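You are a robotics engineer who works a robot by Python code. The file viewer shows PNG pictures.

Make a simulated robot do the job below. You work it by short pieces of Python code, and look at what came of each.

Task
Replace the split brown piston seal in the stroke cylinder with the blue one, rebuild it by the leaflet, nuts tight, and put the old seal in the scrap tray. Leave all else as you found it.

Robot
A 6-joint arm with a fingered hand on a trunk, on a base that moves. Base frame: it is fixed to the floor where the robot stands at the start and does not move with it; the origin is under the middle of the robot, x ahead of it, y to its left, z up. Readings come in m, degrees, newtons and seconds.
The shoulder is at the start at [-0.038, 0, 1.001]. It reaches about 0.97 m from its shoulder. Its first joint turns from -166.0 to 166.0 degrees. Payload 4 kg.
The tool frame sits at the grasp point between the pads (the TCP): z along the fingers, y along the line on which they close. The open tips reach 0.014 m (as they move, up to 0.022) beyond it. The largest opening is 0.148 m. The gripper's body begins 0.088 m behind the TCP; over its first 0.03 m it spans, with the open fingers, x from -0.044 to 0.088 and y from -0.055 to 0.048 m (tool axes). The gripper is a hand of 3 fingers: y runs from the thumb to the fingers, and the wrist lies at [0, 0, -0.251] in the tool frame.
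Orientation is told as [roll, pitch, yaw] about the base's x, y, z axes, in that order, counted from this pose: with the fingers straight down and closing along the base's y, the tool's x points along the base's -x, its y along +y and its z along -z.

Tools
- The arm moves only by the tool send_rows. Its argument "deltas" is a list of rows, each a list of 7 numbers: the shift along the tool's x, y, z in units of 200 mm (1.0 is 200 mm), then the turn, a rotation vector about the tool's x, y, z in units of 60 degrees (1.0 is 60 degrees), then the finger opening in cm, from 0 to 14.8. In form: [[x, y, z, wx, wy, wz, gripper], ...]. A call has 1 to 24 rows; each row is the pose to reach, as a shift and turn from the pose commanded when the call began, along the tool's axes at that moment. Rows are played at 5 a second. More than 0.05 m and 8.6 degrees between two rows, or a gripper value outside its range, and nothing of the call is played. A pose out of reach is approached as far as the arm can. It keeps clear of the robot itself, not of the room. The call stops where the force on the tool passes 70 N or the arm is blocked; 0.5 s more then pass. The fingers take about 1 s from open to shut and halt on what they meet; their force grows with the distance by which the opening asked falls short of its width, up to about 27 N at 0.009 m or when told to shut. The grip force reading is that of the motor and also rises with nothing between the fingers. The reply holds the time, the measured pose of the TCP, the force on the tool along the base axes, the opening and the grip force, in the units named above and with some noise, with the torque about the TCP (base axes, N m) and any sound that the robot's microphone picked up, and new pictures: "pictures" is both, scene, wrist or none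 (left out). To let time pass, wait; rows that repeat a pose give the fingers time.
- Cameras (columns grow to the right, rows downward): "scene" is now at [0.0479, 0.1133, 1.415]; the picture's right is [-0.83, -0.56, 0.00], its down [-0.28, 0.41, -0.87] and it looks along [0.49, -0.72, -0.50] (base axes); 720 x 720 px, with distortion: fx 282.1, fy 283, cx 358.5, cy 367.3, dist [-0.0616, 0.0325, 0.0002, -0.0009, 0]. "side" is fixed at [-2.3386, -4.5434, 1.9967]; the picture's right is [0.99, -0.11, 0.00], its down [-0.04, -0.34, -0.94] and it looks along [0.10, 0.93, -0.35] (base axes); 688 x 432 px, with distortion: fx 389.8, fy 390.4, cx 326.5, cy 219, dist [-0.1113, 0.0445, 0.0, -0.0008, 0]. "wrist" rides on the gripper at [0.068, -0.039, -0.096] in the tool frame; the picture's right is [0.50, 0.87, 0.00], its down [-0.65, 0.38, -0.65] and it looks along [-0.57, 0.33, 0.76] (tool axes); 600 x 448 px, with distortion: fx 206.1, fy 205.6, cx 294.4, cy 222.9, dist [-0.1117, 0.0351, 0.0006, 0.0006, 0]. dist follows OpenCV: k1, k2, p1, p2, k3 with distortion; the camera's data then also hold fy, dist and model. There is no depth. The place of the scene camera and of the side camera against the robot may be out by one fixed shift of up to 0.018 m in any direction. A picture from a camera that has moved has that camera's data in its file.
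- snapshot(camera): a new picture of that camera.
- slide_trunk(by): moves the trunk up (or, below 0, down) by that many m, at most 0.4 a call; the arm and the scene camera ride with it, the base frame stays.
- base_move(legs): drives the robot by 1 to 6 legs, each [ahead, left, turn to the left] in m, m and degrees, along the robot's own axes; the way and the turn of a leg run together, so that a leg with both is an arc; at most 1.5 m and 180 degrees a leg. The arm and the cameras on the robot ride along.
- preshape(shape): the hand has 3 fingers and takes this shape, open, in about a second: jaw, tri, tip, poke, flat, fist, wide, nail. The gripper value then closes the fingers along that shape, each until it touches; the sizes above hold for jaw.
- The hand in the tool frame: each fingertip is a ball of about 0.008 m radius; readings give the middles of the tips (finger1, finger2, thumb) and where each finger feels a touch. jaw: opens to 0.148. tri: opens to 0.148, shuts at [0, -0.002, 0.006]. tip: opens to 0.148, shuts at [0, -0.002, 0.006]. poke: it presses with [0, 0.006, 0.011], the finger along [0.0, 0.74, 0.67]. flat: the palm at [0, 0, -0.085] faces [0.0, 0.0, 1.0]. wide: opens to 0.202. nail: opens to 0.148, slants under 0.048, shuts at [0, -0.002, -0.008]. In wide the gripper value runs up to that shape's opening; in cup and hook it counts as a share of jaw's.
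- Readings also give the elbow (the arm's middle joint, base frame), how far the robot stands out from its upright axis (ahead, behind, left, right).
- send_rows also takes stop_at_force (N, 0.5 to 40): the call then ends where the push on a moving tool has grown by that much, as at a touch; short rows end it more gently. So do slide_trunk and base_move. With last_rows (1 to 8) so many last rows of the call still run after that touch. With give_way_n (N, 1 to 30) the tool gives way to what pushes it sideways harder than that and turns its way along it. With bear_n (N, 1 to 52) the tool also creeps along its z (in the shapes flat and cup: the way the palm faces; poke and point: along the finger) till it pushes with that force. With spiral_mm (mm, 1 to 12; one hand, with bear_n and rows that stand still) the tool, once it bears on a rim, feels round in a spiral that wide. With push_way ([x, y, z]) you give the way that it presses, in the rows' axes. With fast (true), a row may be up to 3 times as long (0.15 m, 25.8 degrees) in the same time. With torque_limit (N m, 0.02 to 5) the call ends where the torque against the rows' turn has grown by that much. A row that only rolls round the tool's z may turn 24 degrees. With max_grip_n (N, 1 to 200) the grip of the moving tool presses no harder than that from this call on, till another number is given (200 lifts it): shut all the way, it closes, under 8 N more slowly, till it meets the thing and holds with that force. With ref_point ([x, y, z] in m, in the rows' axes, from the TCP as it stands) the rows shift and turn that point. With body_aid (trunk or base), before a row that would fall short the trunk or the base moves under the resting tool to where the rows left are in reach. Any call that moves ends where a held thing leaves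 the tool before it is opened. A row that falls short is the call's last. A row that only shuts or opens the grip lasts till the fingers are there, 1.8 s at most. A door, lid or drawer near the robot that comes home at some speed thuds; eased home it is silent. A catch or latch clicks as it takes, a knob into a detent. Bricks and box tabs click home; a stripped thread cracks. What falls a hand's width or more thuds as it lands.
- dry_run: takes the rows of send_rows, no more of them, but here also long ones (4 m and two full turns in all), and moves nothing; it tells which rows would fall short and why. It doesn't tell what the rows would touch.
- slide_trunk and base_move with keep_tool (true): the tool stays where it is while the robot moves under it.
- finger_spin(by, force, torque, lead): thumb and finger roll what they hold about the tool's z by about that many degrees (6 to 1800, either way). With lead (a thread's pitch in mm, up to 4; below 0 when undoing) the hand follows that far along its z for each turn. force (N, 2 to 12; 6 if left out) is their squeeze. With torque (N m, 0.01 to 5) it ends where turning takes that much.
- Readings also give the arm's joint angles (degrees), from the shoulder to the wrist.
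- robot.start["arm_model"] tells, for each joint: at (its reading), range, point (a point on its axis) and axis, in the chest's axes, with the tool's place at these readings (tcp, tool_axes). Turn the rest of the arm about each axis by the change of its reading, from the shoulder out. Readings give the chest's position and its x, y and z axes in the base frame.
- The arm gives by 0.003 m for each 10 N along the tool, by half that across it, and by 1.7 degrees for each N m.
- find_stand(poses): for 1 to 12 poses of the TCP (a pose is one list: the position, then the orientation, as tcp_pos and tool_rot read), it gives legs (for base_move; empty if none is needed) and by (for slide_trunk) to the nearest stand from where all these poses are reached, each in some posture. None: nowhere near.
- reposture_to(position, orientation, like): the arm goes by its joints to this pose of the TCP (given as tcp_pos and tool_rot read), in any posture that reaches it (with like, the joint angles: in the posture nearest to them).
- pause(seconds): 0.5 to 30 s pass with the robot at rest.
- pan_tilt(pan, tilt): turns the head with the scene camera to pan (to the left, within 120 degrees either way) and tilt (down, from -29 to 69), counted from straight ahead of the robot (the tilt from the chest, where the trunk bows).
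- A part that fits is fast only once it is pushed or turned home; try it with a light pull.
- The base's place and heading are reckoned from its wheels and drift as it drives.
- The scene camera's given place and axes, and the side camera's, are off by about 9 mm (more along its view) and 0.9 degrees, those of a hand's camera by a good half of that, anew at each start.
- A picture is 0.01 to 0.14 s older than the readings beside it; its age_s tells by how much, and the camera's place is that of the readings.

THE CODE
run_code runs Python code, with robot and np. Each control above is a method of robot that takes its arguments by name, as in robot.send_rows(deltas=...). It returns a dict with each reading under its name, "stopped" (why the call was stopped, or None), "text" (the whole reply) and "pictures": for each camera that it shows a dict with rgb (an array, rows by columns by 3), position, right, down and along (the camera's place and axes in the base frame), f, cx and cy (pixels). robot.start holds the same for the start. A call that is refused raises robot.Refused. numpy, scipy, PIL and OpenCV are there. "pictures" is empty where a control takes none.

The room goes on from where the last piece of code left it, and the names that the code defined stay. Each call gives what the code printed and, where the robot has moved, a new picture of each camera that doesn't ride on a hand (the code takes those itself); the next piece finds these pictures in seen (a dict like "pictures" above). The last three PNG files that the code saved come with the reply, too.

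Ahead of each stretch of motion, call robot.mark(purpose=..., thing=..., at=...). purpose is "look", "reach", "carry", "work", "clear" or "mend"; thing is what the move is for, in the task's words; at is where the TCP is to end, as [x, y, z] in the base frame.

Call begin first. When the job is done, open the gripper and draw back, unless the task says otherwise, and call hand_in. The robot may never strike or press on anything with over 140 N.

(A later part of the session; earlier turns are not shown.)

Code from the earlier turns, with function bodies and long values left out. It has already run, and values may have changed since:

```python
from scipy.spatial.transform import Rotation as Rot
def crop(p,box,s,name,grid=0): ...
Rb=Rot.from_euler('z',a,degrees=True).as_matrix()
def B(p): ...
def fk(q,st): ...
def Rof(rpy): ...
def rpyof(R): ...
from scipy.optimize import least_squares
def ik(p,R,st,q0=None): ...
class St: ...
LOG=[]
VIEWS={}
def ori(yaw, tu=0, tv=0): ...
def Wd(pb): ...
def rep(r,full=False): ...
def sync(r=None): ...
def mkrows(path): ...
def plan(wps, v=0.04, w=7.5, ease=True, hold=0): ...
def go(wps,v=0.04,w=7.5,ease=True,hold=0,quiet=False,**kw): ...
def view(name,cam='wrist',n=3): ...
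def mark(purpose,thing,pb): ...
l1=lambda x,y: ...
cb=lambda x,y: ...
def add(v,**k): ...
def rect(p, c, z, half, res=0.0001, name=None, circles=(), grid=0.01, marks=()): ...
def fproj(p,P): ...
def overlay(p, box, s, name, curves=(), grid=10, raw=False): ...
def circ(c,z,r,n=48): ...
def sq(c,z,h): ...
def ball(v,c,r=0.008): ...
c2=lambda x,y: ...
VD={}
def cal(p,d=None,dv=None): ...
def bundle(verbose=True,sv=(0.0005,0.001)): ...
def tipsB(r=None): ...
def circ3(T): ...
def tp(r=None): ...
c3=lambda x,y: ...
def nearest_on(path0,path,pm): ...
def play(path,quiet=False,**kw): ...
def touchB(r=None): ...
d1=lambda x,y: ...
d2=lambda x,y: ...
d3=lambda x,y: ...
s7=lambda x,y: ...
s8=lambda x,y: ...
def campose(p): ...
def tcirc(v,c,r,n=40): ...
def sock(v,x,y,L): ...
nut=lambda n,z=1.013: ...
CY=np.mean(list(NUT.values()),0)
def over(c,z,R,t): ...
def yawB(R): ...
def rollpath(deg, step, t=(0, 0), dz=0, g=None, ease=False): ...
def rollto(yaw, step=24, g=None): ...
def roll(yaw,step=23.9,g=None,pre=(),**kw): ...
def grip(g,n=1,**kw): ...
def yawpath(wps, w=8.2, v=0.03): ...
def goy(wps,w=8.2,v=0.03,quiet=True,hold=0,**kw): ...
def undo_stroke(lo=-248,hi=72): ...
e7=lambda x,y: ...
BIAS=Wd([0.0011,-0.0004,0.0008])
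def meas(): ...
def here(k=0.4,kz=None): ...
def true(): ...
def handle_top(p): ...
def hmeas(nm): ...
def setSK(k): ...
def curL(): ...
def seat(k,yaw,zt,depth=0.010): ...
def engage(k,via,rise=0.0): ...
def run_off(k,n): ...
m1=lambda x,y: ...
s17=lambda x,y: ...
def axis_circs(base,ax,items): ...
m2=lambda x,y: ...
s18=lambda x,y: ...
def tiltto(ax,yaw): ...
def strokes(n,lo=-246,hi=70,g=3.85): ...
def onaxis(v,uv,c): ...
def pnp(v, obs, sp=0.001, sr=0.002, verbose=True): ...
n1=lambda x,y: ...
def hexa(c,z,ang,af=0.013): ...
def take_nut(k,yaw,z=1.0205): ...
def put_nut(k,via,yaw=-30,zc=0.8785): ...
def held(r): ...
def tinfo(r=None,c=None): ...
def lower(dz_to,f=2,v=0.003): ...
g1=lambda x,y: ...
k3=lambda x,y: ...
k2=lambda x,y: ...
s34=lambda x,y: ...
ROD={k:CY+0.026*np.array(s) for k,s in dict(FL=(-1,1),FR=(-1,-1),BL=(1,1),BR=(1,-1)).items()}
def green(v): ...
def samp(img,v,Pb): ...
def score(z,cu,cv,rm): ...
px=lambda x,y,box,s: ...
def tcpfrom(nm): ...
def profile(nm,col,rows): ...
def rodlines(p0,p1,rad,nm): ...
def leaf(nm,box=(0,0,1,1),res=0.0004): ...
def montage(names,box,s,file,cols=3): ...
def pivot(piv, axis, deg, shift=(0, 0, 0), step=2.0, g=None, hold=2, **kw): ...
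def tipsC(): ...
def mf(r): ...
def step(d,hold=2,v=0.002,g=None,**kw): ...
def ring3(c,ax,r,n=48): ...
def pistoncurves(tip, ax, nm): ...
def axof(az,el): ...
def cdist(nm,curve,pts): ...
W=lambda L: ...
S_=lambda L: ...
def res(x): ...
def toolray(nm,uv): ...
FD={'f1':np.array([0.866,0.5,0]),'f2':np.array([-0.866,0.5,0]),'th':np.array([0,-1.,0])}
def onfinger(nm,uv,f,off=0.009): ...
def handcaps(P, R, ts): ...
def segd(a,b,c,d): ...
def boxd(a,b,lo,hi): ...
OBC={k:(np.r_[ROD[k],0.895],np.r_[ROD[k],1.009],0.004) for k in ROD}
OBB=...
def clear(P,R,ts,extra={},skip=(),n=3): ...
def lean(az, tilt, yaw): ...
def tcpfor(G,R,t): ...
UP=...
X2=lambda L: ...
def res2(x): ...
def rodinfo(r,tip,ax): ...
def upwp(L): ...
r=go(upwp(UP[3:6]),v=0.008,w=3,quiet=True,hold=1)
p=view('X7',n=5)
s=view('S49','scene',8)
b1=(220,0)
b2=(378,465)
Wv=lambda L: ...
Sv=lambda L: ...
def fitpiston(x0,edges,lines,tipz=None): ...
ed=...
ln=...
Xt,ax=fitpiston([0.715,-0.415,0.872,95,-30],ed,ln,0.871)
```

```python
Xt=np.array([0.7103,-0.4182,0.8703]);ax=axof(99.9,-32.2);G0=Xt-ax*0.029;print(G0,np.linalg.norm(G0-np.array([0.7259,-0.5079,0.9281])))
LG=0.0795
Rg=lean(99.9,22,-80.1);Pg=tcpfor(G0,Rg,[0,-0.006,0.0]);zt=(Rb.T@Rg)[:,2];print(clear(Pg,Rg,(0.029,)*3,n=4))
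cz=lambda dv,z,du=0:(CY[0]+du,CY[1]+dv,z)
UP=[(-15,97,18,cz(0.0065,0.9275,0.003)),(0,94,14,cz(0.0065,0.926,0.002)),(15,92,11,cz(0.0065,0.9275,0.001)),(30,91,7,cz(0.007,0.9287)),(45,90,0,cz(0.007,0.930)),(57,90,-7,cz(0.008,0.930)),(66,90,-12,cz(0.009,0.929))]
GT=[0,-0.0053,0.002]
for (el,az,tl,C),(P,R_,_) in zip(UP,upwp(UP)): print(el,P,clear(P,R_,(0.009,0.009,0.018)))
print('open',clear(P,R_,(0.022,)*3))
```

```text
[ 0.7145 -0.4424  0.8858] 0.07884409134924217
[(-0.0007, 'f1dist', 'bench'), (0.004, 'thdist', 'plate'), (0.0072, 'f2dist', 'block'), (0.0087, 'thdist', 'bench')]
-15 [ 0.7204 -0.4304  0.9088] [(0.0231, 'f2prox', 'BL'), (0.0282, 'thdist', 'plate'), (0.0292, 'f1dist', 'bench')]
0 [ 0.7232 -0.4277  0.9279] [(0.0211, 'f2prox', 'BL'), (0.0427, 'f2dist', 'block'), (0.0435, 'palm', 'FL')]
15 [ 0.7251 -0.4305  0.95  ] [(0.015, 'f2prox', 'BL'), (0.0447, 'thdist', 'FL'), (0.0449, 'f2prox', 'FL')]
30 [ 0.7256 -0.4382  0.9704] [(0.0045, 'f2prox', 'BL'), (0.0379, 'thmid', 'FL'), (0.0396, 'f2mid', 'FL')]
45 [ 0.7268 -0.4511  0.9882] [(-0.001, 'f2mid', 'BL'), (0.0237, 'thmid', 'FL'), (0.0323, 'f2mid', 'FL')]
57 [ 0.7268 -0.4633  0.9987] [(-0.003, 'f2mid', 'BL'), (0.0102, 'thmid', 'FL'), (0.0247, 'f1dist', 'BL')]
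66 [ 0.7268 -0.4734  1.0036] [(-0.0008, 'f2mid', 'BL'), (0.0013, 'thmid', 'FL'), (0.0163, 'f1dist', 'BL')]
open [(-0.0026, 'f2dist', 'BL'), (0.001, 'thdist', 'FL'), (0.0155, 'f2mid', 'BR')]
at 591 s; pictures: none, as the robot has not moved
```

```python
import inspect
p=view('n0','wrist');crop(p,(0,0,600,448),2,'a.png',50)
p=view('n0s','scene');crop(p,(0,0,720,720),1.5,'b.png',50)
print(robot.start.keys())
print(OBC.keys(),OBB)
```

```text
dict_keys(['stopped', 'text', 'time_s', 'tcp_pos', 'tool_rot', 'wrist_force', 'wrist_torque', 'width', 'finger_force', 'shape', 'fingertips', 'joint angles', 'elbow', 'trunk travel left (down, up)', 'robot x, y, heading', 'stands out', 'chest position', 'chest axes', 'head pan, tilt', 'pictures', 'arm_model'])
dict_keys(['FL', 'FR', 'BL', 'BR', 'barrel', 'bush', 'driver']) {'bench': (array([ 0.53, -1.3 ,  0.7 ]), array([1.3  , 0.1  , 0.863])), 'mat': (array([ 0.585, -0.375,  0.8  ]), array([0.88 , 0.   , 0.866])), 'plate': (array([ 0.671, -0.585,  0.8  ]), array([ 0.772 , -0.444 ,  0.8677])), 'block': (array([ 0.687 , -0.5488,  0.8   ]), array([ 0.756 , -0.4798,  0.897 ])), 'cap': (array([ 0.606, -0.262,  0.8  ]), array([ 0.677, -0.19 ,  0.91 ])), 'leaflet': (array([ 0.925, -0.78 ,  0.8  ]), array([ 1.1 , -0.35,  0.9 ]))}
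at 591 s; pictures: a.png, b.png
```

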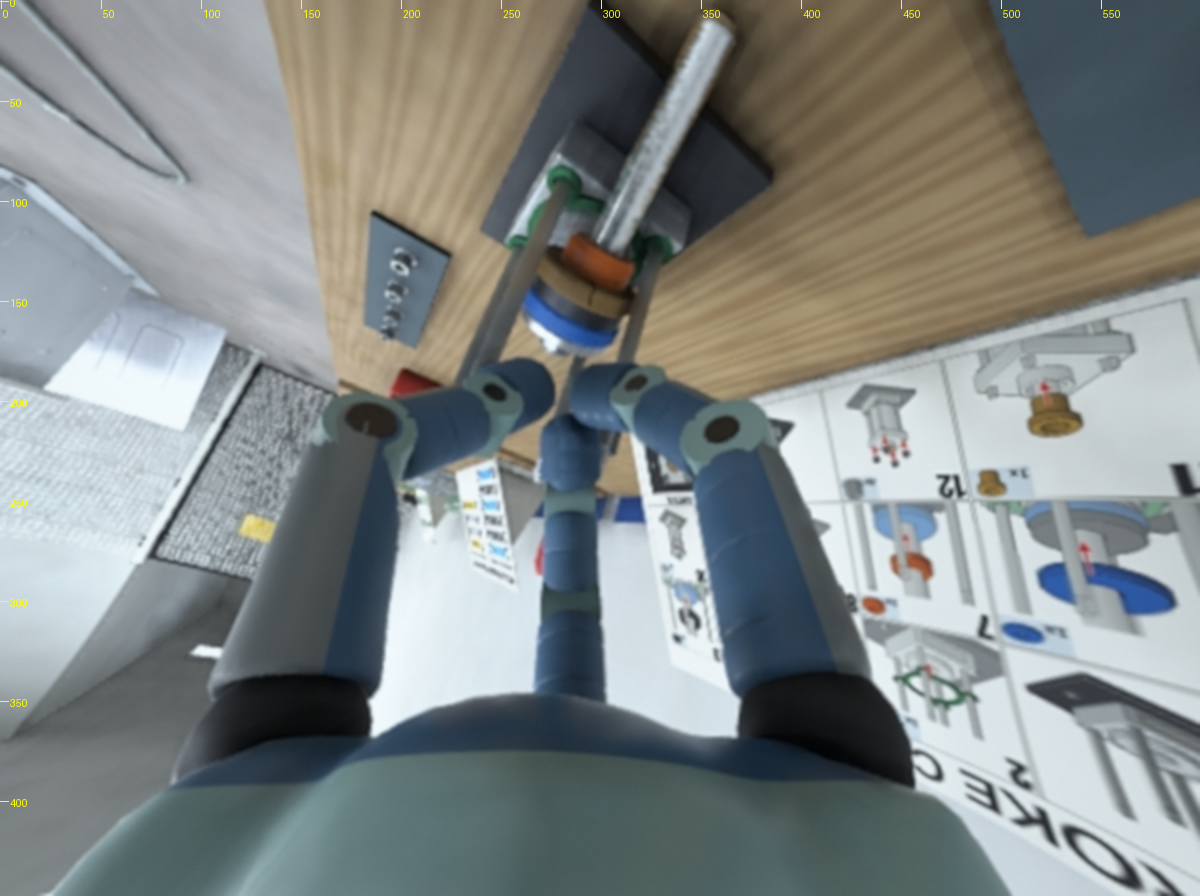

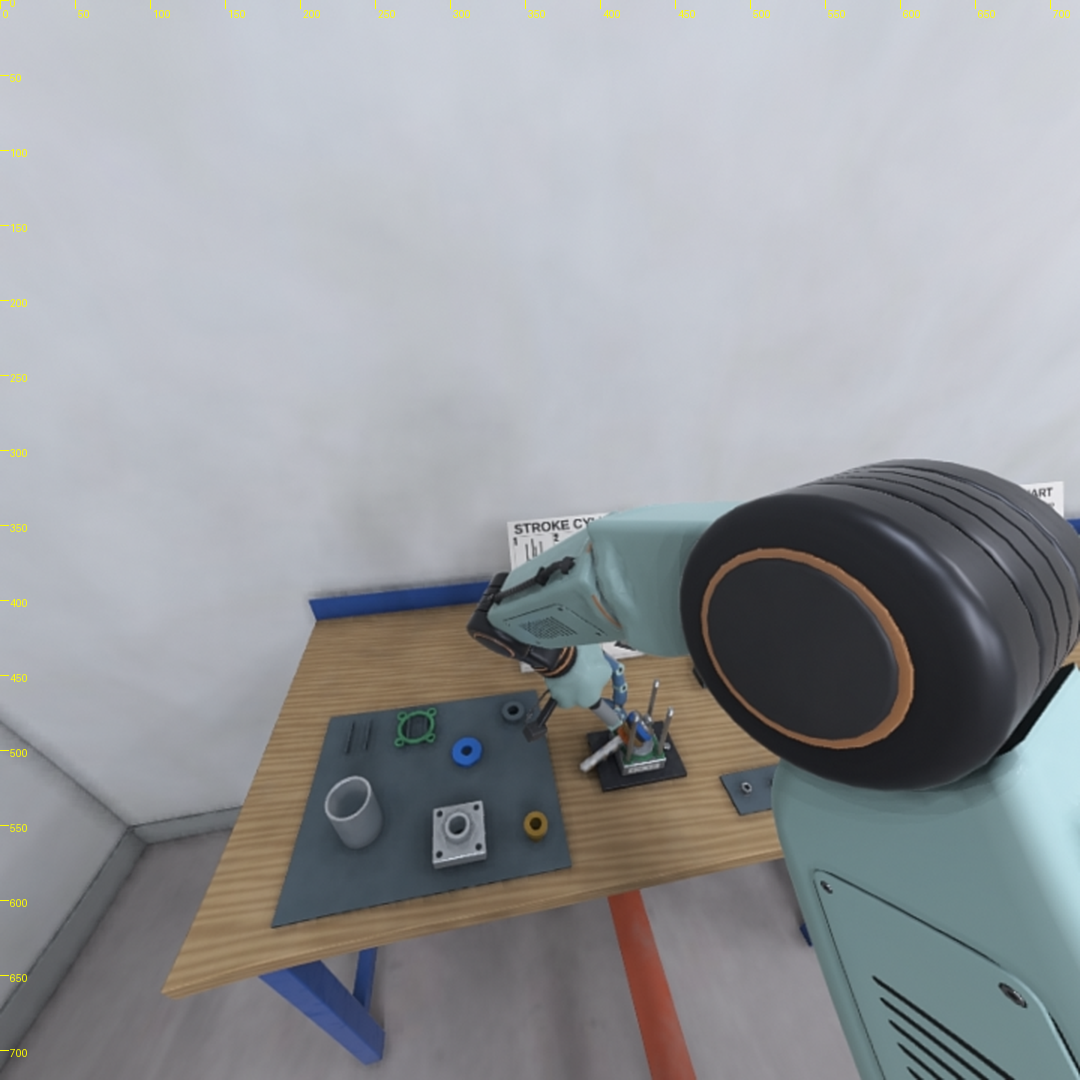

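```python
print(len(LOG))
def tl(r):
    Rm=Rof(r['tool_rot']);return (np.array(r['tcp_pos']))
for i,r in enumerate(LOG):
    if r['time_s']>395:
        T=tipsB(r)+B(BIAS)
        tc=''.join('x' if h is not None else '-' for h in (touchB(r) if r.get('touch') else [None]*3))
        print(i,'%.1f'%r['time_s'],r['shape'] if 'shape' in r else '',(B(np.array(r['tcp_pos']))+B(BIAS)).round(4),'F',B(np.array(r['wrist_force'])).round(1),'w',r['width'],'ff',r['finger_force'],tc,'tz',T[:,2].round(4),(r['stopped'] or '')[:20])
```

```text
2.7] w 0.0159 ff 6.1 xxx tz [1.027  1.0276 1.028 ] 
140 411.2 tip [ 0.7225 -0.514   1.0264] F [0.6 1.2 2.2] w 0.0381 ff 0.0 --- tz [1.0222 1.0226 1.0211] 
141 421.2 tip [ 0.7217 -0.5149  1.0382] F [ 0.9 -0.1  9.2] w 0.0139 ff 5.1 xxx tz [1.0339 1.0342 1.0353] 
142 422.4 tip [ 0.7227 -0.5126  1.0513] F [0.1 0.4 0.5] w 0.0001 ff 0.4 --- tz [1.0454 1.0445 1.0454] stopped in row 4: th
143 427.5 nail [ 0.7224 -0.5122  1.0143] F [-0.3  0.6 -0.2] w 0.0424 ff 0.1 --- tz [1.0225 1.0229 1.0225] 
144 430.1 nail [ 0.7199 -0.5123  1.0284] F [ 0.3  1.  -2.4] w 0.0265 ff 9.9 xxx tz [1.0364 1.0365 1.0361] 
145 431.6 nail [ 0.7217 -0.5121  1.0156] F [-0.6  0.4 -2.9] w 0.0268 ff 10.0 xxx tz [1.0236 1.0237 1.0233] stopped in row 4: th
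146 433.2 nail [ 0.7204 -0.5123  1.0177] F [ 0.  -0.2 -0.6] w 0.0395 ff 0.1 --- tz [1.0254 1.0258 1.0246] 
147 435.9 nail [ 0.7206 -0.513   1.0308] F [ 1.3  0.  -1.2] w 0.0263 ff 5.2 xxx tz [1.0396 1.039  1.0403] 
148 438.8 nail [ 0.6283 -0.3301  0.924 ] F [-0.3 -0.3 -0.4] w 0.0257 ff 8.0 xxx tz [0.9322 0.932  0.9335] 
149 439.9 nail [ 0.6281 -0.3309  0.895 ] F [-1.1 -0.4 -0.8] w 0.0256 ff 7.7 xxx tz [0.9022 0.903  0.9045] 
150 441.2 nail [ 0.6289 -0.3308  0.888 ] F [ 0.2  0.  -1.5] w 0.0254 ff 8.2 xxx tz [0.8976 0.896  0.8975] stopped in row 4: th
151 444.7 nail [ 0.7212 -0.5124  1.0482] F [-0.6 -0.3 -0.5] w 0.0477 ff 0.0 --- tz [1.0557 1.0556 1.0562] 
152 445.6 nail [ 0.7226 -0.5145  1.0398] F [-0.1 -0.5  0.7] w 0.0969 ff 0.0 --- tz [1.0333 1.0339 1.0338] 
153 447.0 nail [ 0.7212 -0.5143  1.0013] F [0.3 0.2 0.4] w 0.0977 ff 0.1 --- tz [0.995  0.9954 0.9957] 
154 450.7 nail [ 0.7213 -0.514   1.0308] F [ 1.4  1.9 -3.1] w 0.0306 ff 15.8 xxx tz [1.0411 1.0408 1.0398] 
155 451.8 nail [ 0.721  -0.5132  1.0674] F [ 0.3  1.1 -3.1] w 0.0304 ff 15.9 xxx tz [1.0777 1.0773 1.0764] 
156 454.7 nail [ 0.6439 -0.2243  0.8976] F [-0.5 -0.1 -2.6] w 0.0303 ff 15.9 xxx tz [0.9055 0.9086 0.9066] 
157 455.8 nail [ 0.6415 -0.2265  0.8941] F [ 0.1  0.5 -1.2] w 0.0308 ff 16.0 xxx tz [0.9031 0.9051 0.9031] stopped in row 3: th
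158 459.7 nail [ 0.7667 -0.5153  1.0503] F [-0.  -0.4  0.3] w 0.0789 ff 0.0 --- tz [1.0448 1.0447 1.0446] 
159 462.5 tip [ 0.7189 -0.5034  0.9899] F [-0.3 -0.5  0. ] w 0.0954 ff 0.1 --- tz [0.9833 0.9839 0.9844] 
160 463.4 tip [ 0.7223 -0.5044  0.9864] F [-1.2 -0.3 -0.3] w 0.0849 ff 0.0 --- tz [0.9804 0.9805 0.9801] 
161 465.7 tip [ 0.7208 -0.5052  1.0024] F [-0.6 -0.  -0.5] w 0.0726 ff 6.0 xxx tz [0.9964 0.9976 0.9969] 
162 466.9 tip [ 0.7235 -0.5061  1.0312] F [ 0.1 -0.2 -0.2] w 0.0726 ff 5.9 xxx tz [1.0252 1.0264 1.0257] 
163 470.2 tip [ 0.8348 -0.1452  0.8966] F [-0.1  0.7 -0.6] w 0.0728 ff 6.2 xxx tz [0.8901 0.8917 0.8911] 
164 472.2 tip [ 0.8308 -0.1452  0.8809] F [0.  0.  1.1] w 0.0728 ff 6.0 xxx tz [0.8744 0.8761 0.8753] stopped in row 7: th
165 474.4 tip [ 0.8299 -0.1438  0.916 ] F [-0.1 -1.2  0.6] w 0.093 ff 0.0 --- tz [0.9095 0.9103 0.9094] 
166 478.0 tip [ 0.721  -0.5212  1.0016] F [ 0.  -0.8 -0.6] w 0.093 ff 0.0 --- tz [0.9954 0.9953 0.9953] 
167 479.5 tip [ 0.7229 -0.5195  0.9663] F [-0.7  0.8 -0.2] w 0.0812 ff 0.0 --- tz [0.9602 0.9607 0.9602] 
168 483.7 tip [ 0.724  -0.5186  1.0011] F [ 1.3 -0.4 -1.7] w 0.051 ff 17.8 xxx tz [0.9947 0.9955 0.9966] 
169 485.4 tip [ 0.7225 -0.52    1.0296] F [-0.2  1.  -1.4] w 0.051 ff 17.7 xxx tz [1.0234 1.0238 1.0251] 
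170 486.9 tip [ 0.7226 -0.52    1.1244] F [ 0.3  0.4 -0.9] w 0.051 ff 17.6 xxx tz [1.1187 1.1191 1.1199] 
171 490.1 tip [ 0.6826 -0.0904  0.9476] F [-0.1 -0.6 -1.5] w 0.051 ff 17.9 xxx tz [0.9417 0.9415 0.9431] 
172 492.0 tip [ 0.683  -0.0907  0.9332] F [ 0.3 -0.1 -0.4] w 0.051 ff 18.1 xxx tz [0.9273 0.9273 0.9286] stopped in row 6: th
173 494.6 tip [ 0.6825 -0.091   0.9843] F [ 0.2 -0.3  0.4] w 0.0846 ff 0.0 --- tz [0.9788 0.978  0.9779] 
174 497.8 tip [ 0.7198 -0.5207  1.024 ] F [ 1.3 -0.1  0. ] w 0.0591 ff 0.0 --- tz [1.0177 1.0178 1.0178] 
175 499.1 tip [ 0.7239 -0.5239  0.9755] F [ 0.1  0.4 -0.6] w 0.0591 ff 0.0 --- tz [0.9692 0.9692 0.9693] 
176 500.6 tip [ 0.7219 -0.5217  0.9526] F [-0.5 -0.1  0.3] w 0.0547 ff 0.1 --- tz [0.946  0.9465 0.9464] 
177 504.3 tip [ 0.7221 -0.5224  0.9596] F [0.2 1.2 5.7] w 0.0171 ff 7.9 xxx tz [0.9566 0.9565 0.9562] stopped in row 3: th
178 508.2 tip [ 0.7229 -0.5226  0.9439] F [ 0.3 -0.   1.1] w 0.0637 ff 0.1 --- tz [0.9376 0.9387 0.9377] stopped in row 8: th
179 509.0 tip [ 0.7212 -0.5217  0.949 ] F [ 0.4  0.7 -0.2] w 0.0558 ff 0.0 --- tz [0.9432 0.9434 0.9436] 
180 513.5 tip [ 0.7225 -0.5235  0.9567] F [-0.6 -1.5  0.1] w 0.0213 ff 2.5 xxx tz [0.9517 0.9517 0.9531] 
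181 515.5 tip [ 0.7209 -0.5227  0.952 ] F [-0.2 -0.2  0.6] w 0.0465 ff 0.0 --- tz [0.9456 0.946  0.9459] 
182 518.3 tip [ 0.7207 -0.5218  0.9505] F [-1.6 -2.3  7.9] w 0.0231 ff 2.6 xxx tz [0.9448 0.9454 0.9456] 
183 521.2 tip [ 0.7215 -0.5233  0.9525] F [-0.1  0.8 -1.4] w 0.021 ff 12.1 xxx tz [0.9474 0.947  0.9473] 
184 523.4 tip [ 0.7203 -0.5223  0.9636] F [-0.7 -1.3 -3.5] w 0.021 ff 12.2 xxx tz [0.9584 0.9588 0.9585] 
185 525.1 tip [ 0.7214 -0.5235  0.9541] F [-0.4  1.2 -3.6] w 0.0213 ff 11.9 xxx tz [0.9497 0.9489 0.9489] 
186 528.4 tip [ 0.7222 -0.5224  0.9514] F [-0.4 -0.6 -0.8] w 0.0467 ff 0.1 --- tz [0.9455 0.946  0.9451] 
187 531.7 tip [ 0.7219 -0.5228  0.9532] F [ 0.7 -0.9 -1.3] w 0.0225 ff 2.7 xxx tz [0.9468 0.9468 0.9474] 
188 533.7 tip [ 0.7209 -0.5266  0.9518] F [-0.2  0.6 -0.4] w 0.0445 ff 0.1 --- tz [0.946  0.9459 0.9455] 
189 543.1 tip [ 0.7212 -0.5247  0.9506] F [-1.3 -0.3  7. ] w 0.0333 ff 2.4 xx- tz [0.9456 0.9464 0.9457] 
190 545.9 tip [ 0.7215 -0.5245  0.9517] F [-0.9  1.  -3.1] w 0.0297 ff 20.2 xxx tz [0.948  0.9479 0.9508] 
191 547.7 tip [ 0.7215 -0.523   0.95  ] F [-1.7 -0.9 -1.1] w 0.0293 ff 19.9 xxx tz [0.9468 0.9479 0.9473] 
192 549.8 tip [ 0.7212 -0.5243  0.9504] F [-0.2  0.2  6.3] w 0.0299 ff 4.9 xxx tz [0.9487 0.9487 0.9435] 
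193 554.0 tip [ 0.7218 -0.5225  0.9506] F [-0.6 -0.8  0.2] w 0.0653 ff 0.0 --- tz [0.9441 0.9455 0.944 ] 
194 556.0 tip [ 0.7222 -0.5211  0.9434] F [-0.2 -0.2 19.5] w 0.0651 ff 0.1 --- tz [0.9371 0.9383 0.9365] 
195 557.1 tip [ 0.7224 -0.5233  0.9507] F [ 0.7 -0.1 -1.1] w 0.0637 ff 0.1 --- tz [0.9446 0.9444 0.9434] 
196 557.8 tip [ 0.7215 -0.5246  0.9508] F [ 0.1 -0.4  0.2] w 0.0503 ff 0.1 --- tz [0.944  0.9444 0.9446] 
197 560.7 tip [ 0.7225 -0.5241  0.9498] F [-0.8 -2.9  7.1] w 0.0213 ff 2.5 xxx tz [0.9447 0.9431 0.9438] 
198 562.6 tip [ 0.7203 -0.5236  0.9508] F [ 0.4 -2.  -0.3] w 0.0199 ff 19.6 xxx tz [0.9454 0.9458 0.9464] 
199 564.0 tip [ 0.7238 -0.5231  0.9515] F [-2.1 -1.8 -0.1] w 0.0199 ff 20.5 xxx tz [0.9476 0.946  0.9465] 
200 564.7 tip [ 0.7241 -0.5232  0.952 ] F [-2.1  0.6 -2.2] w 0.0193 ff 20.0 xxx tz [0.9487 0.9466 0.947 ] 
201 565.4 tip [ 0.7245 -0.5229  0.9532] F [-0.8 -0.7 -1.5] w 0.0195 ff 20.0 xxx tz [0.9492 0.9484 0.9482] 
202 566.2 tip [ 0.7249 -0.5228  0.9537] F [ 0.5  0.5 -2.7] w 0.0192 ff 20.0 xxx tz [0.9497 0.949  0.9487] 
203 566.9 tip [ 0.7241 -0.5216  0.9542] F [ 0.5  0.6 -4.1] w 0.0192 ff 19.5 xxx tz [0.9502 0.9495 0.9492] 
204 568.6 tip [ 0.7207 -0.525   0.9525] F [ 2.  -0.5  0.5] w 0.0188 ff 20.2 xxx tz [0.948  0.9484 0.9475] 
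205 570.6 tip [ 0.7222 -0.5238  0.9518] F [-0.3  0.3 -0.3] w 0.0446 ff 0.1 --- tz [0.9457 0.9466 0.9454] 
206 573.5 tip [ 0.7222 -0.5231  0.9509] F [-0.5 -0.4  7.4] w 0.0228 ff 2.3 xxx tz [0.9458 0.9462 0.9453] 
207 575.3 tip [ 0.7224 -0.5217  0.9946] F [ 0.   0.4 -0.8] w 0.0024 ff 0.1 --- tz [0.989  0.9881 0.9882] stopped in row 4: th
208 579.4 tip [ 0.6883 -0.4379  0.9257] F [-0.5 -0.2 -0.2] w 0.045 ff 0.0 --- tz [0.9094 0.93   0.9201] 
209 580.8 tip [ 0.6955 -0.4484  0.8933] F [-0.4 -0.4  0. ] w 0.0439 ff 0.1 --- tz [0.8787 0.8973 0.8877] 
210 584.2 tip [ 0.6967 -0.4474  0.8896] F [2.1 2.6 1.2] w 0.0252 ff 0.1 xxx tz [0.8847 0.891  0.8856] 
211 587.6 tip [ 0.7082 -0.4342  0.9524] F [ 0.1  0.2 -1.7] w 0.0209 ff 22.3 --x tz [0.9497 0.9539 0.9479] 
212 590.5 tip [ 0.7213 -0.4639  1.0081] F [0.1 0.4 0.2] w 0.0085 ff 0.2 --- tz [0.9991 1.0092 1.0028] stopped in row 11: t
at 591 s; pictures: none, as the robot has not moved
```

```python
def tipsT(r):
    T=tipsB(r);return (Rof(r['tool_rot']).T@(Rb@(T-B(np.array(r['tcp_pos']))).T)).T
from collections import defaultdict
D_=defaultdict(list)
for r in [robot.start]+LOG:
    tc=any(h is not None for h in (touchB(r) if r.get('touch') else [None]*3))
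    if not tc:
        T=tipsT(r);D_[r['shape']].append((r['width'],np.linalg.norm(T[:,:2],axis=1).mean(),T[:,2].mean()))
for k,v in D_.items():
    v=sorted(v);print(k,len(v))
    last=-1
    for w,t,z in v:
        if w-last>0.004: print('   w %.4f t %.4f z %.4f'%(w,t,z));last=w
print(robot.start['text'])
print(robot.start['arm_model'])
```

```text
jaw 3
   w 0.1480 t 0.0820 z 0.0061
tip 68
   w 0.0001 t 0.0060 z 0.0058
   w 0.0085 t 0.0107 z 0.0055
   w 0.0183 t 0.0149 z 0.0052
   w 0.0273 t 0.0214 z 0.0065
   w 0.0317 t 0.0244 z 0.0058
   w 0.0361 t 0.0267 z 0.0059
   w 0.0416 t 0.0291 z 0.0059
   w 0.0465 t 0.0310 z 0.0062
   w 0.0547 t 0.0356 z 0.0063
   w 0.0591 t 0.0378 z 0.0062
   w 0.0637 t 0.0393 z 0.0059
   w 0.0800 t 0.0481 z 0.0059
   w 0.0846 t 0.0503 z 0.0061
   w 0.0930 t 0.0544 z 0.0063
nail 6
   w 0.0395 t 0.0279 z -0.0076
   w 0.0477 t 0.0311 z -0.0076
   w 0.0789 t 0.0472 z 0.0056
   w 0.0969 t 0.0564 z 0.0061
time_s: 0.0
tcp_pos: [0.2077, -0.3685, 1.1018]
tool_rot: [0.0, 0.0, 0.0]
wrist_force: [1.0, -0.3, -0.1]
wrist_torque: [0.0, -0.02, 0.0]
width: 0.148
finger_force: 0.1
shape: jaw
fingertips: [[0.0713, 0.0411, 0.0067], [-0.0712, 0.0412, 0.0056], [0.0, -0.0813, 0.0059]]
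joint angles: [65.1, 3.2, 0.0, 89.6, 10.4, 82.5, -156.0]
elbow: [0.0612, -0.0522, 1.3627]
trunk travel left (down, up): [-0.15, 0.167]
robot x, y, heading: [-0.0002, 0.0024, -0.1]
stands out: [0.29, 0.316, 0.361, 0.459]
chest position: [-0.0665, 0.0004, 1.0066]
chest axes: [[0.9806, 0.0, -0.196], [0.0, 1.0, 0.0], [0.196, 0.0, 0.9806]]
head pan, tilt: [-55.7, 30.0]
{'at': [65.08, 3.2, 0.0, 89.64, 10.36, 82.45, -156.03], 'range': [[-164.0, 164.0], [-84.0, 118.0], [0.0, 0.0], [2.0, 147.0], [-164.0, 164.0], [-115.0, 115.0], [-172.0, 172.0]], 'point': [[0.03, 0.0, -0.1675], [0.03, 0.0, 0.0], [0.0326, -0.0057, 0.1121], [0.0548, -0.0534, 0.3717], [0.1021, -0.1553, 0.4042], [0.201, -0.3682, 0.3925], [0.2148, -0.3682, 0.3239]], 'axis': [[0.0, 0.0, -1.0], [0.9069, 0.4213, 0.0], [0.0, 0.0, 0.0], [0.9069, 0.4213, 0.0], [0.4208, -0.9058, -0.0495], [0.8959, 0.4063, 0.1797], [0.1966, 0.0, -0.9805]], 'slides': [False, False, False, False, False, False, False], 'tcp': [0.2503, -0.3682, 0.1468], 'tool_axes': [[-0.9805, -0.0001, -0.1966], [-0.0001, 1.0, 0.0], [0.1966, 0.0, -0.9805]]}
at 591 s; pictures: none, as the robot has not moved
```

```python
for i in [180,182,183,184,185,187,190,192,198,206,209,210,211,212]:
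    r=LOG[i];print(i,r['time_s'],rpyof(Rb.T@Rof(r['tool_rot'])).round(1),'w',r['width'],'ff',r['finger_force'],'T',B(np.array(r['wrist_torque'])).round(2))
    print('    ',[l for l in r['text'].split('\n') if l.startswith(('fingertips','touch','stopped'))], r['stopped'])
```

```text
180 513.5 [-0.1  0.1 -0.1] w 0.0213 ff 2.5 T [-0.04  0.01  0.01]
     ['fingertips: [[0.0188, 0.0096, 0.005], [-0.0192, 0.0101, 0.0049], [0.0001, -0.0092, 0.0036]]', 'touch: [[0.014, 0.0108, 0.0113], [-0.0142, 0.0116, 0.0108], [-0.0004, -0.0035, 0.0086]]'] None
182 518.3 [ 0.   0.1 -0.1] w 0.0231 ff 2.6 T [-0.03  0.04 -0.03]
     ['fingertips: [[0.0202, 0.0106, 0.0057], [-0.0211, 0.0126, 0.0051], [-0.0004, -0.0135, 0.0049]]', 'touch: [[0.0152, 0.0127, 0.0081], [-0.0154, 0.0118, 0.0058], [0.0003, -0.0092, 0.0095]]'] None
183 521.2 [ 0.   0.2 -0.1] w 0.021 ff 12.1 T [-0.05  0.01 -0.02]
     ['fingertips: [[0.0205, 0.0093, 0.0052], [-0.0209, 0.0111, 0.0054], [-0.0003, -0.0112, 0.0052]]', 'touch: [[0.0138, 0.0102, 0.0065], [-0.0148, 0.0111, 0.0058], [-0.0006, -0.0068, 0.005]]'] None
184 523.4 [-0.3  0.  -0.3] w 0.021 ff 12.2 T [-0.    0.01  0.02]
     ['fingertips: [[0.0205, 0.0093, 0.0052], [-0.02, 0.0109, 0.0047], [-0.0003, -0.0112, 0.0052]]', 'touch: [[0.0138, 0.0095, 0.0059], [-0.0146, 0.0108, 0.0059], [-0.0002, -0.0053, 0.0054]]'] None
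185 525.1 [-0.1  0.2 -0.1] w 0.0213 ff 11.9 T [-0.01  0.06 -0.02]
     ['fingertips: [[0.0195, 0.0101, 0.0045], [-0.0201, 0.0103, 0.0051], [-0.0003, -0.0112, 0.0052]]', 'touch: [[0.0143, 0.0099, 0.0058], [-0.0158, 0.0101, 0.0061], [0.0002, -0.0059, 0.006]]'] None
187 531.7 [ 0.4 -0.4 -0.2] w 0.0225 ff 2.7 T [-0.01  0.04 -0.01]
     ['fingertips: [[0.0214, 0.0111, 0.0063], [-0.0208, 0.0125, 0.0066], [-0.0003, -0.0134, 0.0057]]', 'touch: [[0.0144, 0.011, 0.008], [-0.0147, 0.0113, 0.0082], [0.0013, -0.0061, 0.0077]]'] None
190 545.9 [-0.1  0.2 -0.1] w 0.0297 ff 20.2 T [0.02 0.02 0.02]
     ['fingertips: [[0.019, 0.0073, 0.0038], [-0.0206, 0.0084, 0.0037], [-0.0006, -0.0104, 0.0009]]', 'touch: [[0.0154, 0.0071, 0.0031], [-0.0155, 0.0082, 0.0044], [0.0001, -0.0061, 0.0038]]'] None
192 549.8 [20.  -0.2  0.2] w 0.0299 ff 4.9 T [-0.05 -0.01  0.01]
     ['fingertips: [[0.0192, 0.008, 0.0046], [-0.0206, 0.0093, 0.0053], [-0.0003, -0.0142, 0.0022]]', 'touch: [[0.0143, 0.0075, 0.0075], [-0.0147, 0.0082, 0.0086], [-0.0004, -0.0129, 0.0109]]'] None
198 562.6 [0.  0.1 0. ] w 0.0199 ff 19.6 T [-0.08 -0.01 -0.01]
     ['fingertips: [[0.0202, 0.0104, 0.0054], [-0.0204, 0.0099, 0.005], [0.0002, -0.0105, 0.0044]]', 'touch: [[0.0144, 0.0107, 0.0049], [-0.0142, 0.0102, 0.0051], [0.0004, -0.0048, 0.0065]]'] None
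206 573.5 [ 0.1 -0.1 -0.1] w 0.0228 ff 2.3 T [0.02 0.02 0.01]
     ['fingertips: [[0.0241, 0.0135, 0.0051], [-0.0201, 0.0113, 0.0048], [0.0003, -0.0124, 0.0056]]', 'touch: [[0.0179, 0.0137, 0.0095], [-0.0157, 0.0108, 0.009], [0.0027, -0.0104, 0.011]]'] None
209 580.8 [  0.1 -22.2 -60.2] w 0.0439 ff 0.1 T [-0.02 -0.01 -0.03]
     ['fingertips: [[0.0251, 0.0139, 0.0055], [-0.0249, 0.015, 0.0059], [0.0006, -0.0301, 0.0057]]'] None
210 584.2 [  0.2 -22.1 -60.3] w 0.0252 ff 0.1 T [ 0.01 -0.01 -0.01]
     ['fingertips: [[0.0079, 0.0086, 0.0021], [-0.0075, 0.0102, 0.0016], [-0.0003, -0.0196, 0.0044]]', 'touch: [[0.0064, 0.004, 0.0045], [-0.0072, 0.004, 0.0025], [-0.0001, -0.0133, 0.0048]]'] None
211 587.6 [  0.2 -35.2 -76. ] w 0.0209 ff 22.3 T [0.09 0.04 0.01]
     ['fingertips: [[0.0038, 0.0065, 0.0007], [-0.0061, 0.007, 0.0025], [0.0003, -0.0178, 0.0052]]', 'touch: [-, -, [0.0001, -0.0135, 0.0056]]'] None
212 590.5 [  0.4 -35.4 -84.9] w 0.0085 ff 0.2 T [-0.    0.01  0.03]
     ['fingertips: [[0.0079, 0.0055, 0.0055], [-0.0084, 0.0032, 0.0047], [0.0001, -0.0136, 0.0063]]', 'stopped in row 11: the held thing left the tool; the commanded pose is now the measured one'] stopped in row 11: the held thing left the tool; the commanded pose is now the measured one
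at 591 s; pictures: none, as the robot has not moved
```

```python
VD['n0']=VD.get('X7',np.zeros(6)).copy();print(VD['n0'],tcpfrom('n0'))
VD['n0s']=VD.get('S49',np.zeros(6)).copy()
ties=lambda nm:[np.array([[*ROD[k],0.9],[*ROD[k],1.012]]) for k in ROD]
overlay('n0',(230,0,400,200),6,'a.png',pistoncurves(Xt,ax,'n0')+ties('n0'))
overlay('n0s',(370,440,470,535),10,'b.png',pistoncurves(Xt,ax,'n0s')+ties('n0s'))
crop(VIEWS['n0'],(230,0,400,200),6,'c.png',10)
```

```text
[ 0.0005 -0.0002 -0.0003  0.0008  0.0003  0.0007] (array([ 0.7218, -0.4628,  1.0065]), array([  0.2368, -35.2235, -84.8995]))
at 591 s; pictures: a.png, b.png, c.png
```

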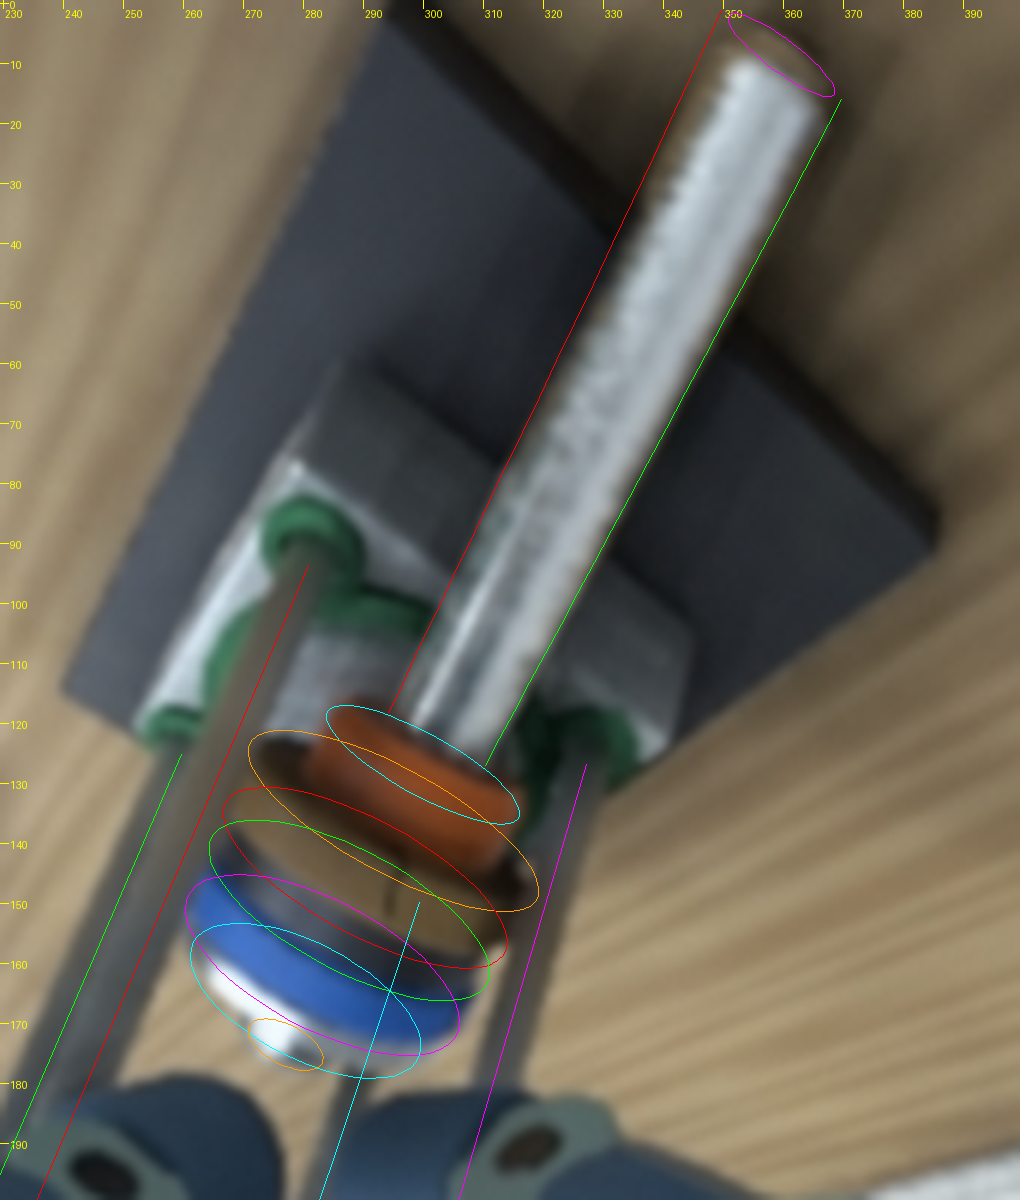

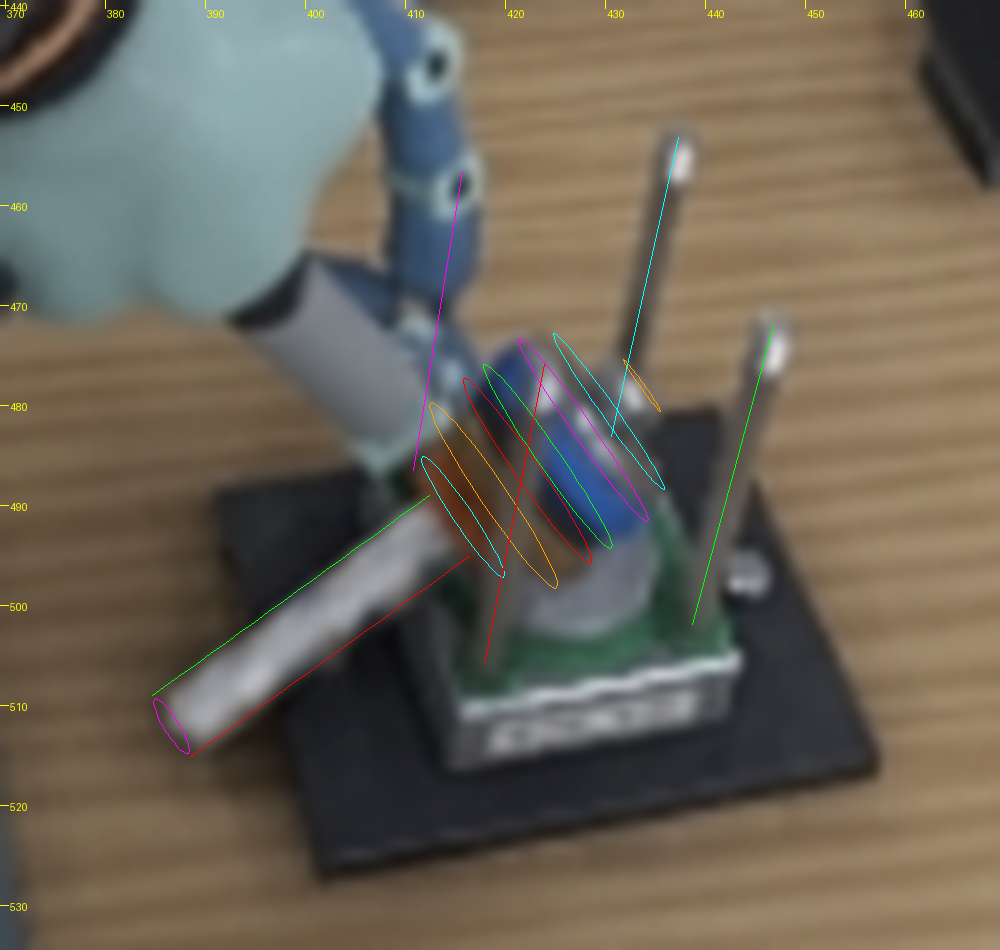

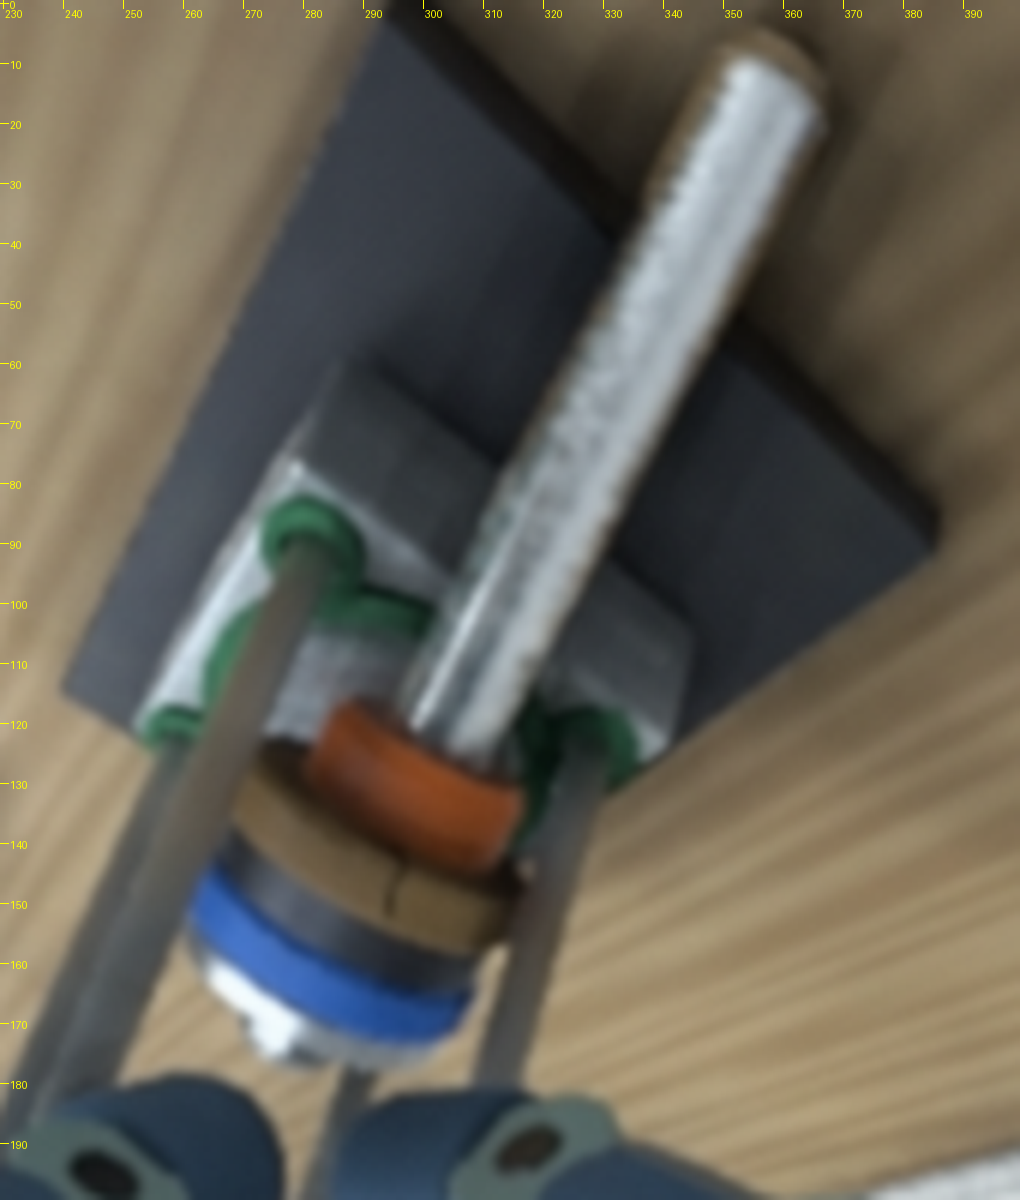

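```python
def coax(az,el,roll=0):
    z=axof(az,el);up=np.array([0,0,1.]);up=up-z*(up@z);up/=np.linalg.norm(up)
    y=-up;x=np.cross(y,z);R=np.array([x,y,z]).T@Rot.from_euler('z',roll,degrees=True).as_matrix();return Rb@R
print(rpyof(Rb.T@coax(90,-32)), np.abs(coax(90,-32)-lean(-90,58,-180)).max())
atp=lambda s:Xt-ax*(1.031-s)
for s in (0.926,0.930):
  for az in (88,91,94,97):
    for el in (-32,-38):
      for roll in (0,):
        R=coax(az,el,roll);P=tcpfor(atp(s),R,[0,0,0.006])
        print(s,az,el,P.round(4),'shut',clear(P,R,(0.029,)*3,n=3),'| open',clear(P,R,(0.038,)*3,n=2))
```

```text
[-58.  -0. 180.] 2.220446049250313e-16
0.926 88 -32 [ 0.7254 -0.5108  0.9294] shut [(-0.0049, 'f2mid', 'FR'), (-0.0004, 'f1mid', 'BR'), (0.0082, 'thprox', 'BR')] | open [(0.0012, 'f2mid', 'FR'), (0.0046, 'f2dist', 'block')]
0.926 88 -38 [ 0.7254 -0.5105  0.9299] shut [(-0.005, 'f2mid', 'FR'), (-0.0006, 'f1mid', 'BR'), (0.0082, 'thprox', 'BR')] | open [(0.0009, 'f2mid', 'FR'), (0.0058, 'f2dist', 'block')]
0.926 91 -32 [ 0.7257 -0.5108  0.9294] shut [(-0.0072, 'f2mid', 'FR'), (0.0017, 'f1mid', 'BR'), (0.0063, 'thprox', 'BR')] | open [(-0.001, 'f2mid', 'FR'), (0.0046, 'f2dist', 'block')]
0.926 91 -38 [ 0.7257 -0.5105  0.9299] shut [(-0.0073, 'f2mid', 'FR'), (0.0015, 'f1mid', 'BR'), (0.0064, 'thprox', 'BR')] | open [(-0.0013, 'f2mid', 'FR'), (0.0058, 'f2dist', 'block')]
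0.926 94 -32 [ 0.7259 -0.5108  0.9294] shut [(-0.0094, 'f2mid', 'FR'), (0.0038, 'f1mid', 'BR'), (0.0045, 'thprox', 'BR')] | open [(-0.0032, 'f2mid', 'FR'), (0.0045, 'thprox', 'BR')]
0.926 94 -38 [ 0.7259 -0.5104  0.9299] shut [(-0.0096, 'f2mid', 'FR'), (0.0036, 'f1mid', 'BR'), (0.0045, 'thprox', 'BR')] | open [(-0.0033, 'f2mid', 'FR'), (0.0045, 'thprox', 'BR')]
0.926 97 -32 [ 0.7262 -0.5108  0.9294] shut [(-0.0117, 'f2mid', 'FR'), (0.0026, 'thprox', 'BR'), (0.006, 'f1mid', 'BR')] | open [(-0.0051, 'f2mid', 'FR'), (0.0026, 'thprox', 'BR')]
0.926 97 -38 [ 0.7262 -0.5104  0.9299] shut [(-0.0118, 'f2mid', 'FR'), (0.0026, 'thprox', 'BR'), (0.0058, 'f1mid', 'BR')] | open [(-0.0051, 'f2mid', 'FR'), (0.0026, 'thprox', 'BR')]
0.93 88 -32 [ 0.7248 -0.5075  0.9273] shut [(-0.0029, 'f2mid', 'FR'), (0.0003, 'f1mid', 'BR'), (0.0063, 'f1dist', 'block')] | open [(0.0025, 'f2dist', 'block'), (0.0026, 'f1dist', 'block')]
0.93 88 -38 [ 0.7248 -0.5071  0.9278] shut [(-0.003, 'f2mid', 'FR'), (0.0001, 'f1mid', 'BR'), (0.0072, 'f1dist', 'block')] | open [(0.0027, 'f2mid', 'FR'), (0.0036, 'f2dist', 'block')]
0.93 91 -32 [ 0.7251 -0.5075  0.9273] shut [(-0.0053, 'f2mid', 'FR'), (0.0026, 'f1mid', 'BR'), (0.0063, 'f1dist', 'block')] | open [(0.0006, 'f2mid', 'FR'), (0.0025, 'f2dist', 'block')]
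0.93 91 -38 [ 0.7251 -0.5071  0.9278] shut [(-0.0055, 'f2mid', 'FR'), (0.0024, 'f1mid', 'BR'), (0.0069, 'thprox', 'BR')] | open [(0.0003, 'f2mid', 'FR'), (0.0036, 'f2dist', 'block')]
0.93 94 -32 [ 0.7253 -0.5075  0.9273] shut [(-0.0078, 'f2mid', 'FR'), (0.0048, 'thprox', 'BR'), (0.0049, 'f1mid', 'BR')] | open [(-0.0018, 'f2mid', 'FR'), (0.0025, 'f2dist', 'block')]
0.93 94 -38 [ 0.7253 -0.5071  0.9278] shut [(-0.0079, 'f2mid', 'FR'), (0.0047, 'f1mid', 'BR'), (0.0048, 'thprox', 'BR')] | open [(-0.002, 'f2mid', 'FR'), (0.0036, 'f2dist', 'block')]
0.93 97 -32 [ 0.7256 -0.5074  0.9273] shut [(-0.0101, 'f2mid', 'FR'), (0.0027, 'thprox', 'BR'), (0.0063, 'f1dist', 'block')] | open [(-0.0041, 'f2mid', 'FR'), (0.0025, 'f2dist', 'block')]
0.93 97 -38 [ 0.7256 -0.5071  0.9278] shut [(-0.0103, 'f2mid', 'FR'), (0.0027, 'thprox', 'BR'), (0.007, 'f1mid', 'BR')] | open [(-0.0043, 'f2mid', 'FR'), (0.0028, 'thprox', 'BR')]
at 591 s; pictures: none, as the robot has not moved
```

```python
L_=[(k,v['state']['width'],v['state']['finger_force']) for k,v in VIEWS.items() if v.get('cam')=='wrist' and v.get('state',{}).get('shape')=='nail'];print(L_)
def fjoints(t,z,sl,l=(0.0484,0.033,0.0228)):
    tip=np.array([t,z]);dj=tip+l[2]*np.array([np.sin(np.radians(sl)),-np.cos(np.radians(sl))]);b=np.array([0.036,-0.088]);d=dj-b;n=np.linalg.norm(d)
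    A=np.arccos(np.clip((l[0]**2+n*n-l[1]**2)/(2*l[0]*n),-1,1));a0=np.arctan2(d[0],d[1]);mj=b+l[0]*np.array([np.sin(a0+A),np.cos(a0+A)]);return [tip,dj,mj,b]
def fcurves(nm,sl):
    p=VIEWS[nm];P,R=campose(nm);T=np.array(p['state']['fingertips']) if not isinstance(p['state']['fingertips'],str) else np.array(eval(p['state']['fingertips']));o=[]
    for f,tp in zip(('f1','f2','th'),T):
        J=fjoints(np.linalg.norm(tp[:2]),tp[2],sl);o.append(np.array([B(P+R@(FD[f]*j[0]+[0,0,j[1]])) for j in J]))
    return o
nm=L_[0][0]
overlay(nm,(130,130,470,400),3,'a.png',fcurves(nm,45)+fcurves(nm,65),grid=50)
overlay('n0',(130,130,470,400),3,'b.png',fcurves('n0',29),grid=50)
```

```text
[('B7', 0.04, 0.0), ('B8', 0.0276, 7.2), ('B9', 0.0265, 9.9), ('B10', 0.0263, 5.2), ('B11', 0.0257, 8.0), ('B12', 0.0467, 0.1), ('K1', 0.0477, 0.0), ('K2', 0.0638, 3.2), ('K3', 0.0304, 15.9), ('K4', 0.0475, 0.1), ('G1', 0.0789, 0.0), ('G2', 0.0789, 0.0)]
at 591 s; pictures: a.png, b.png
```

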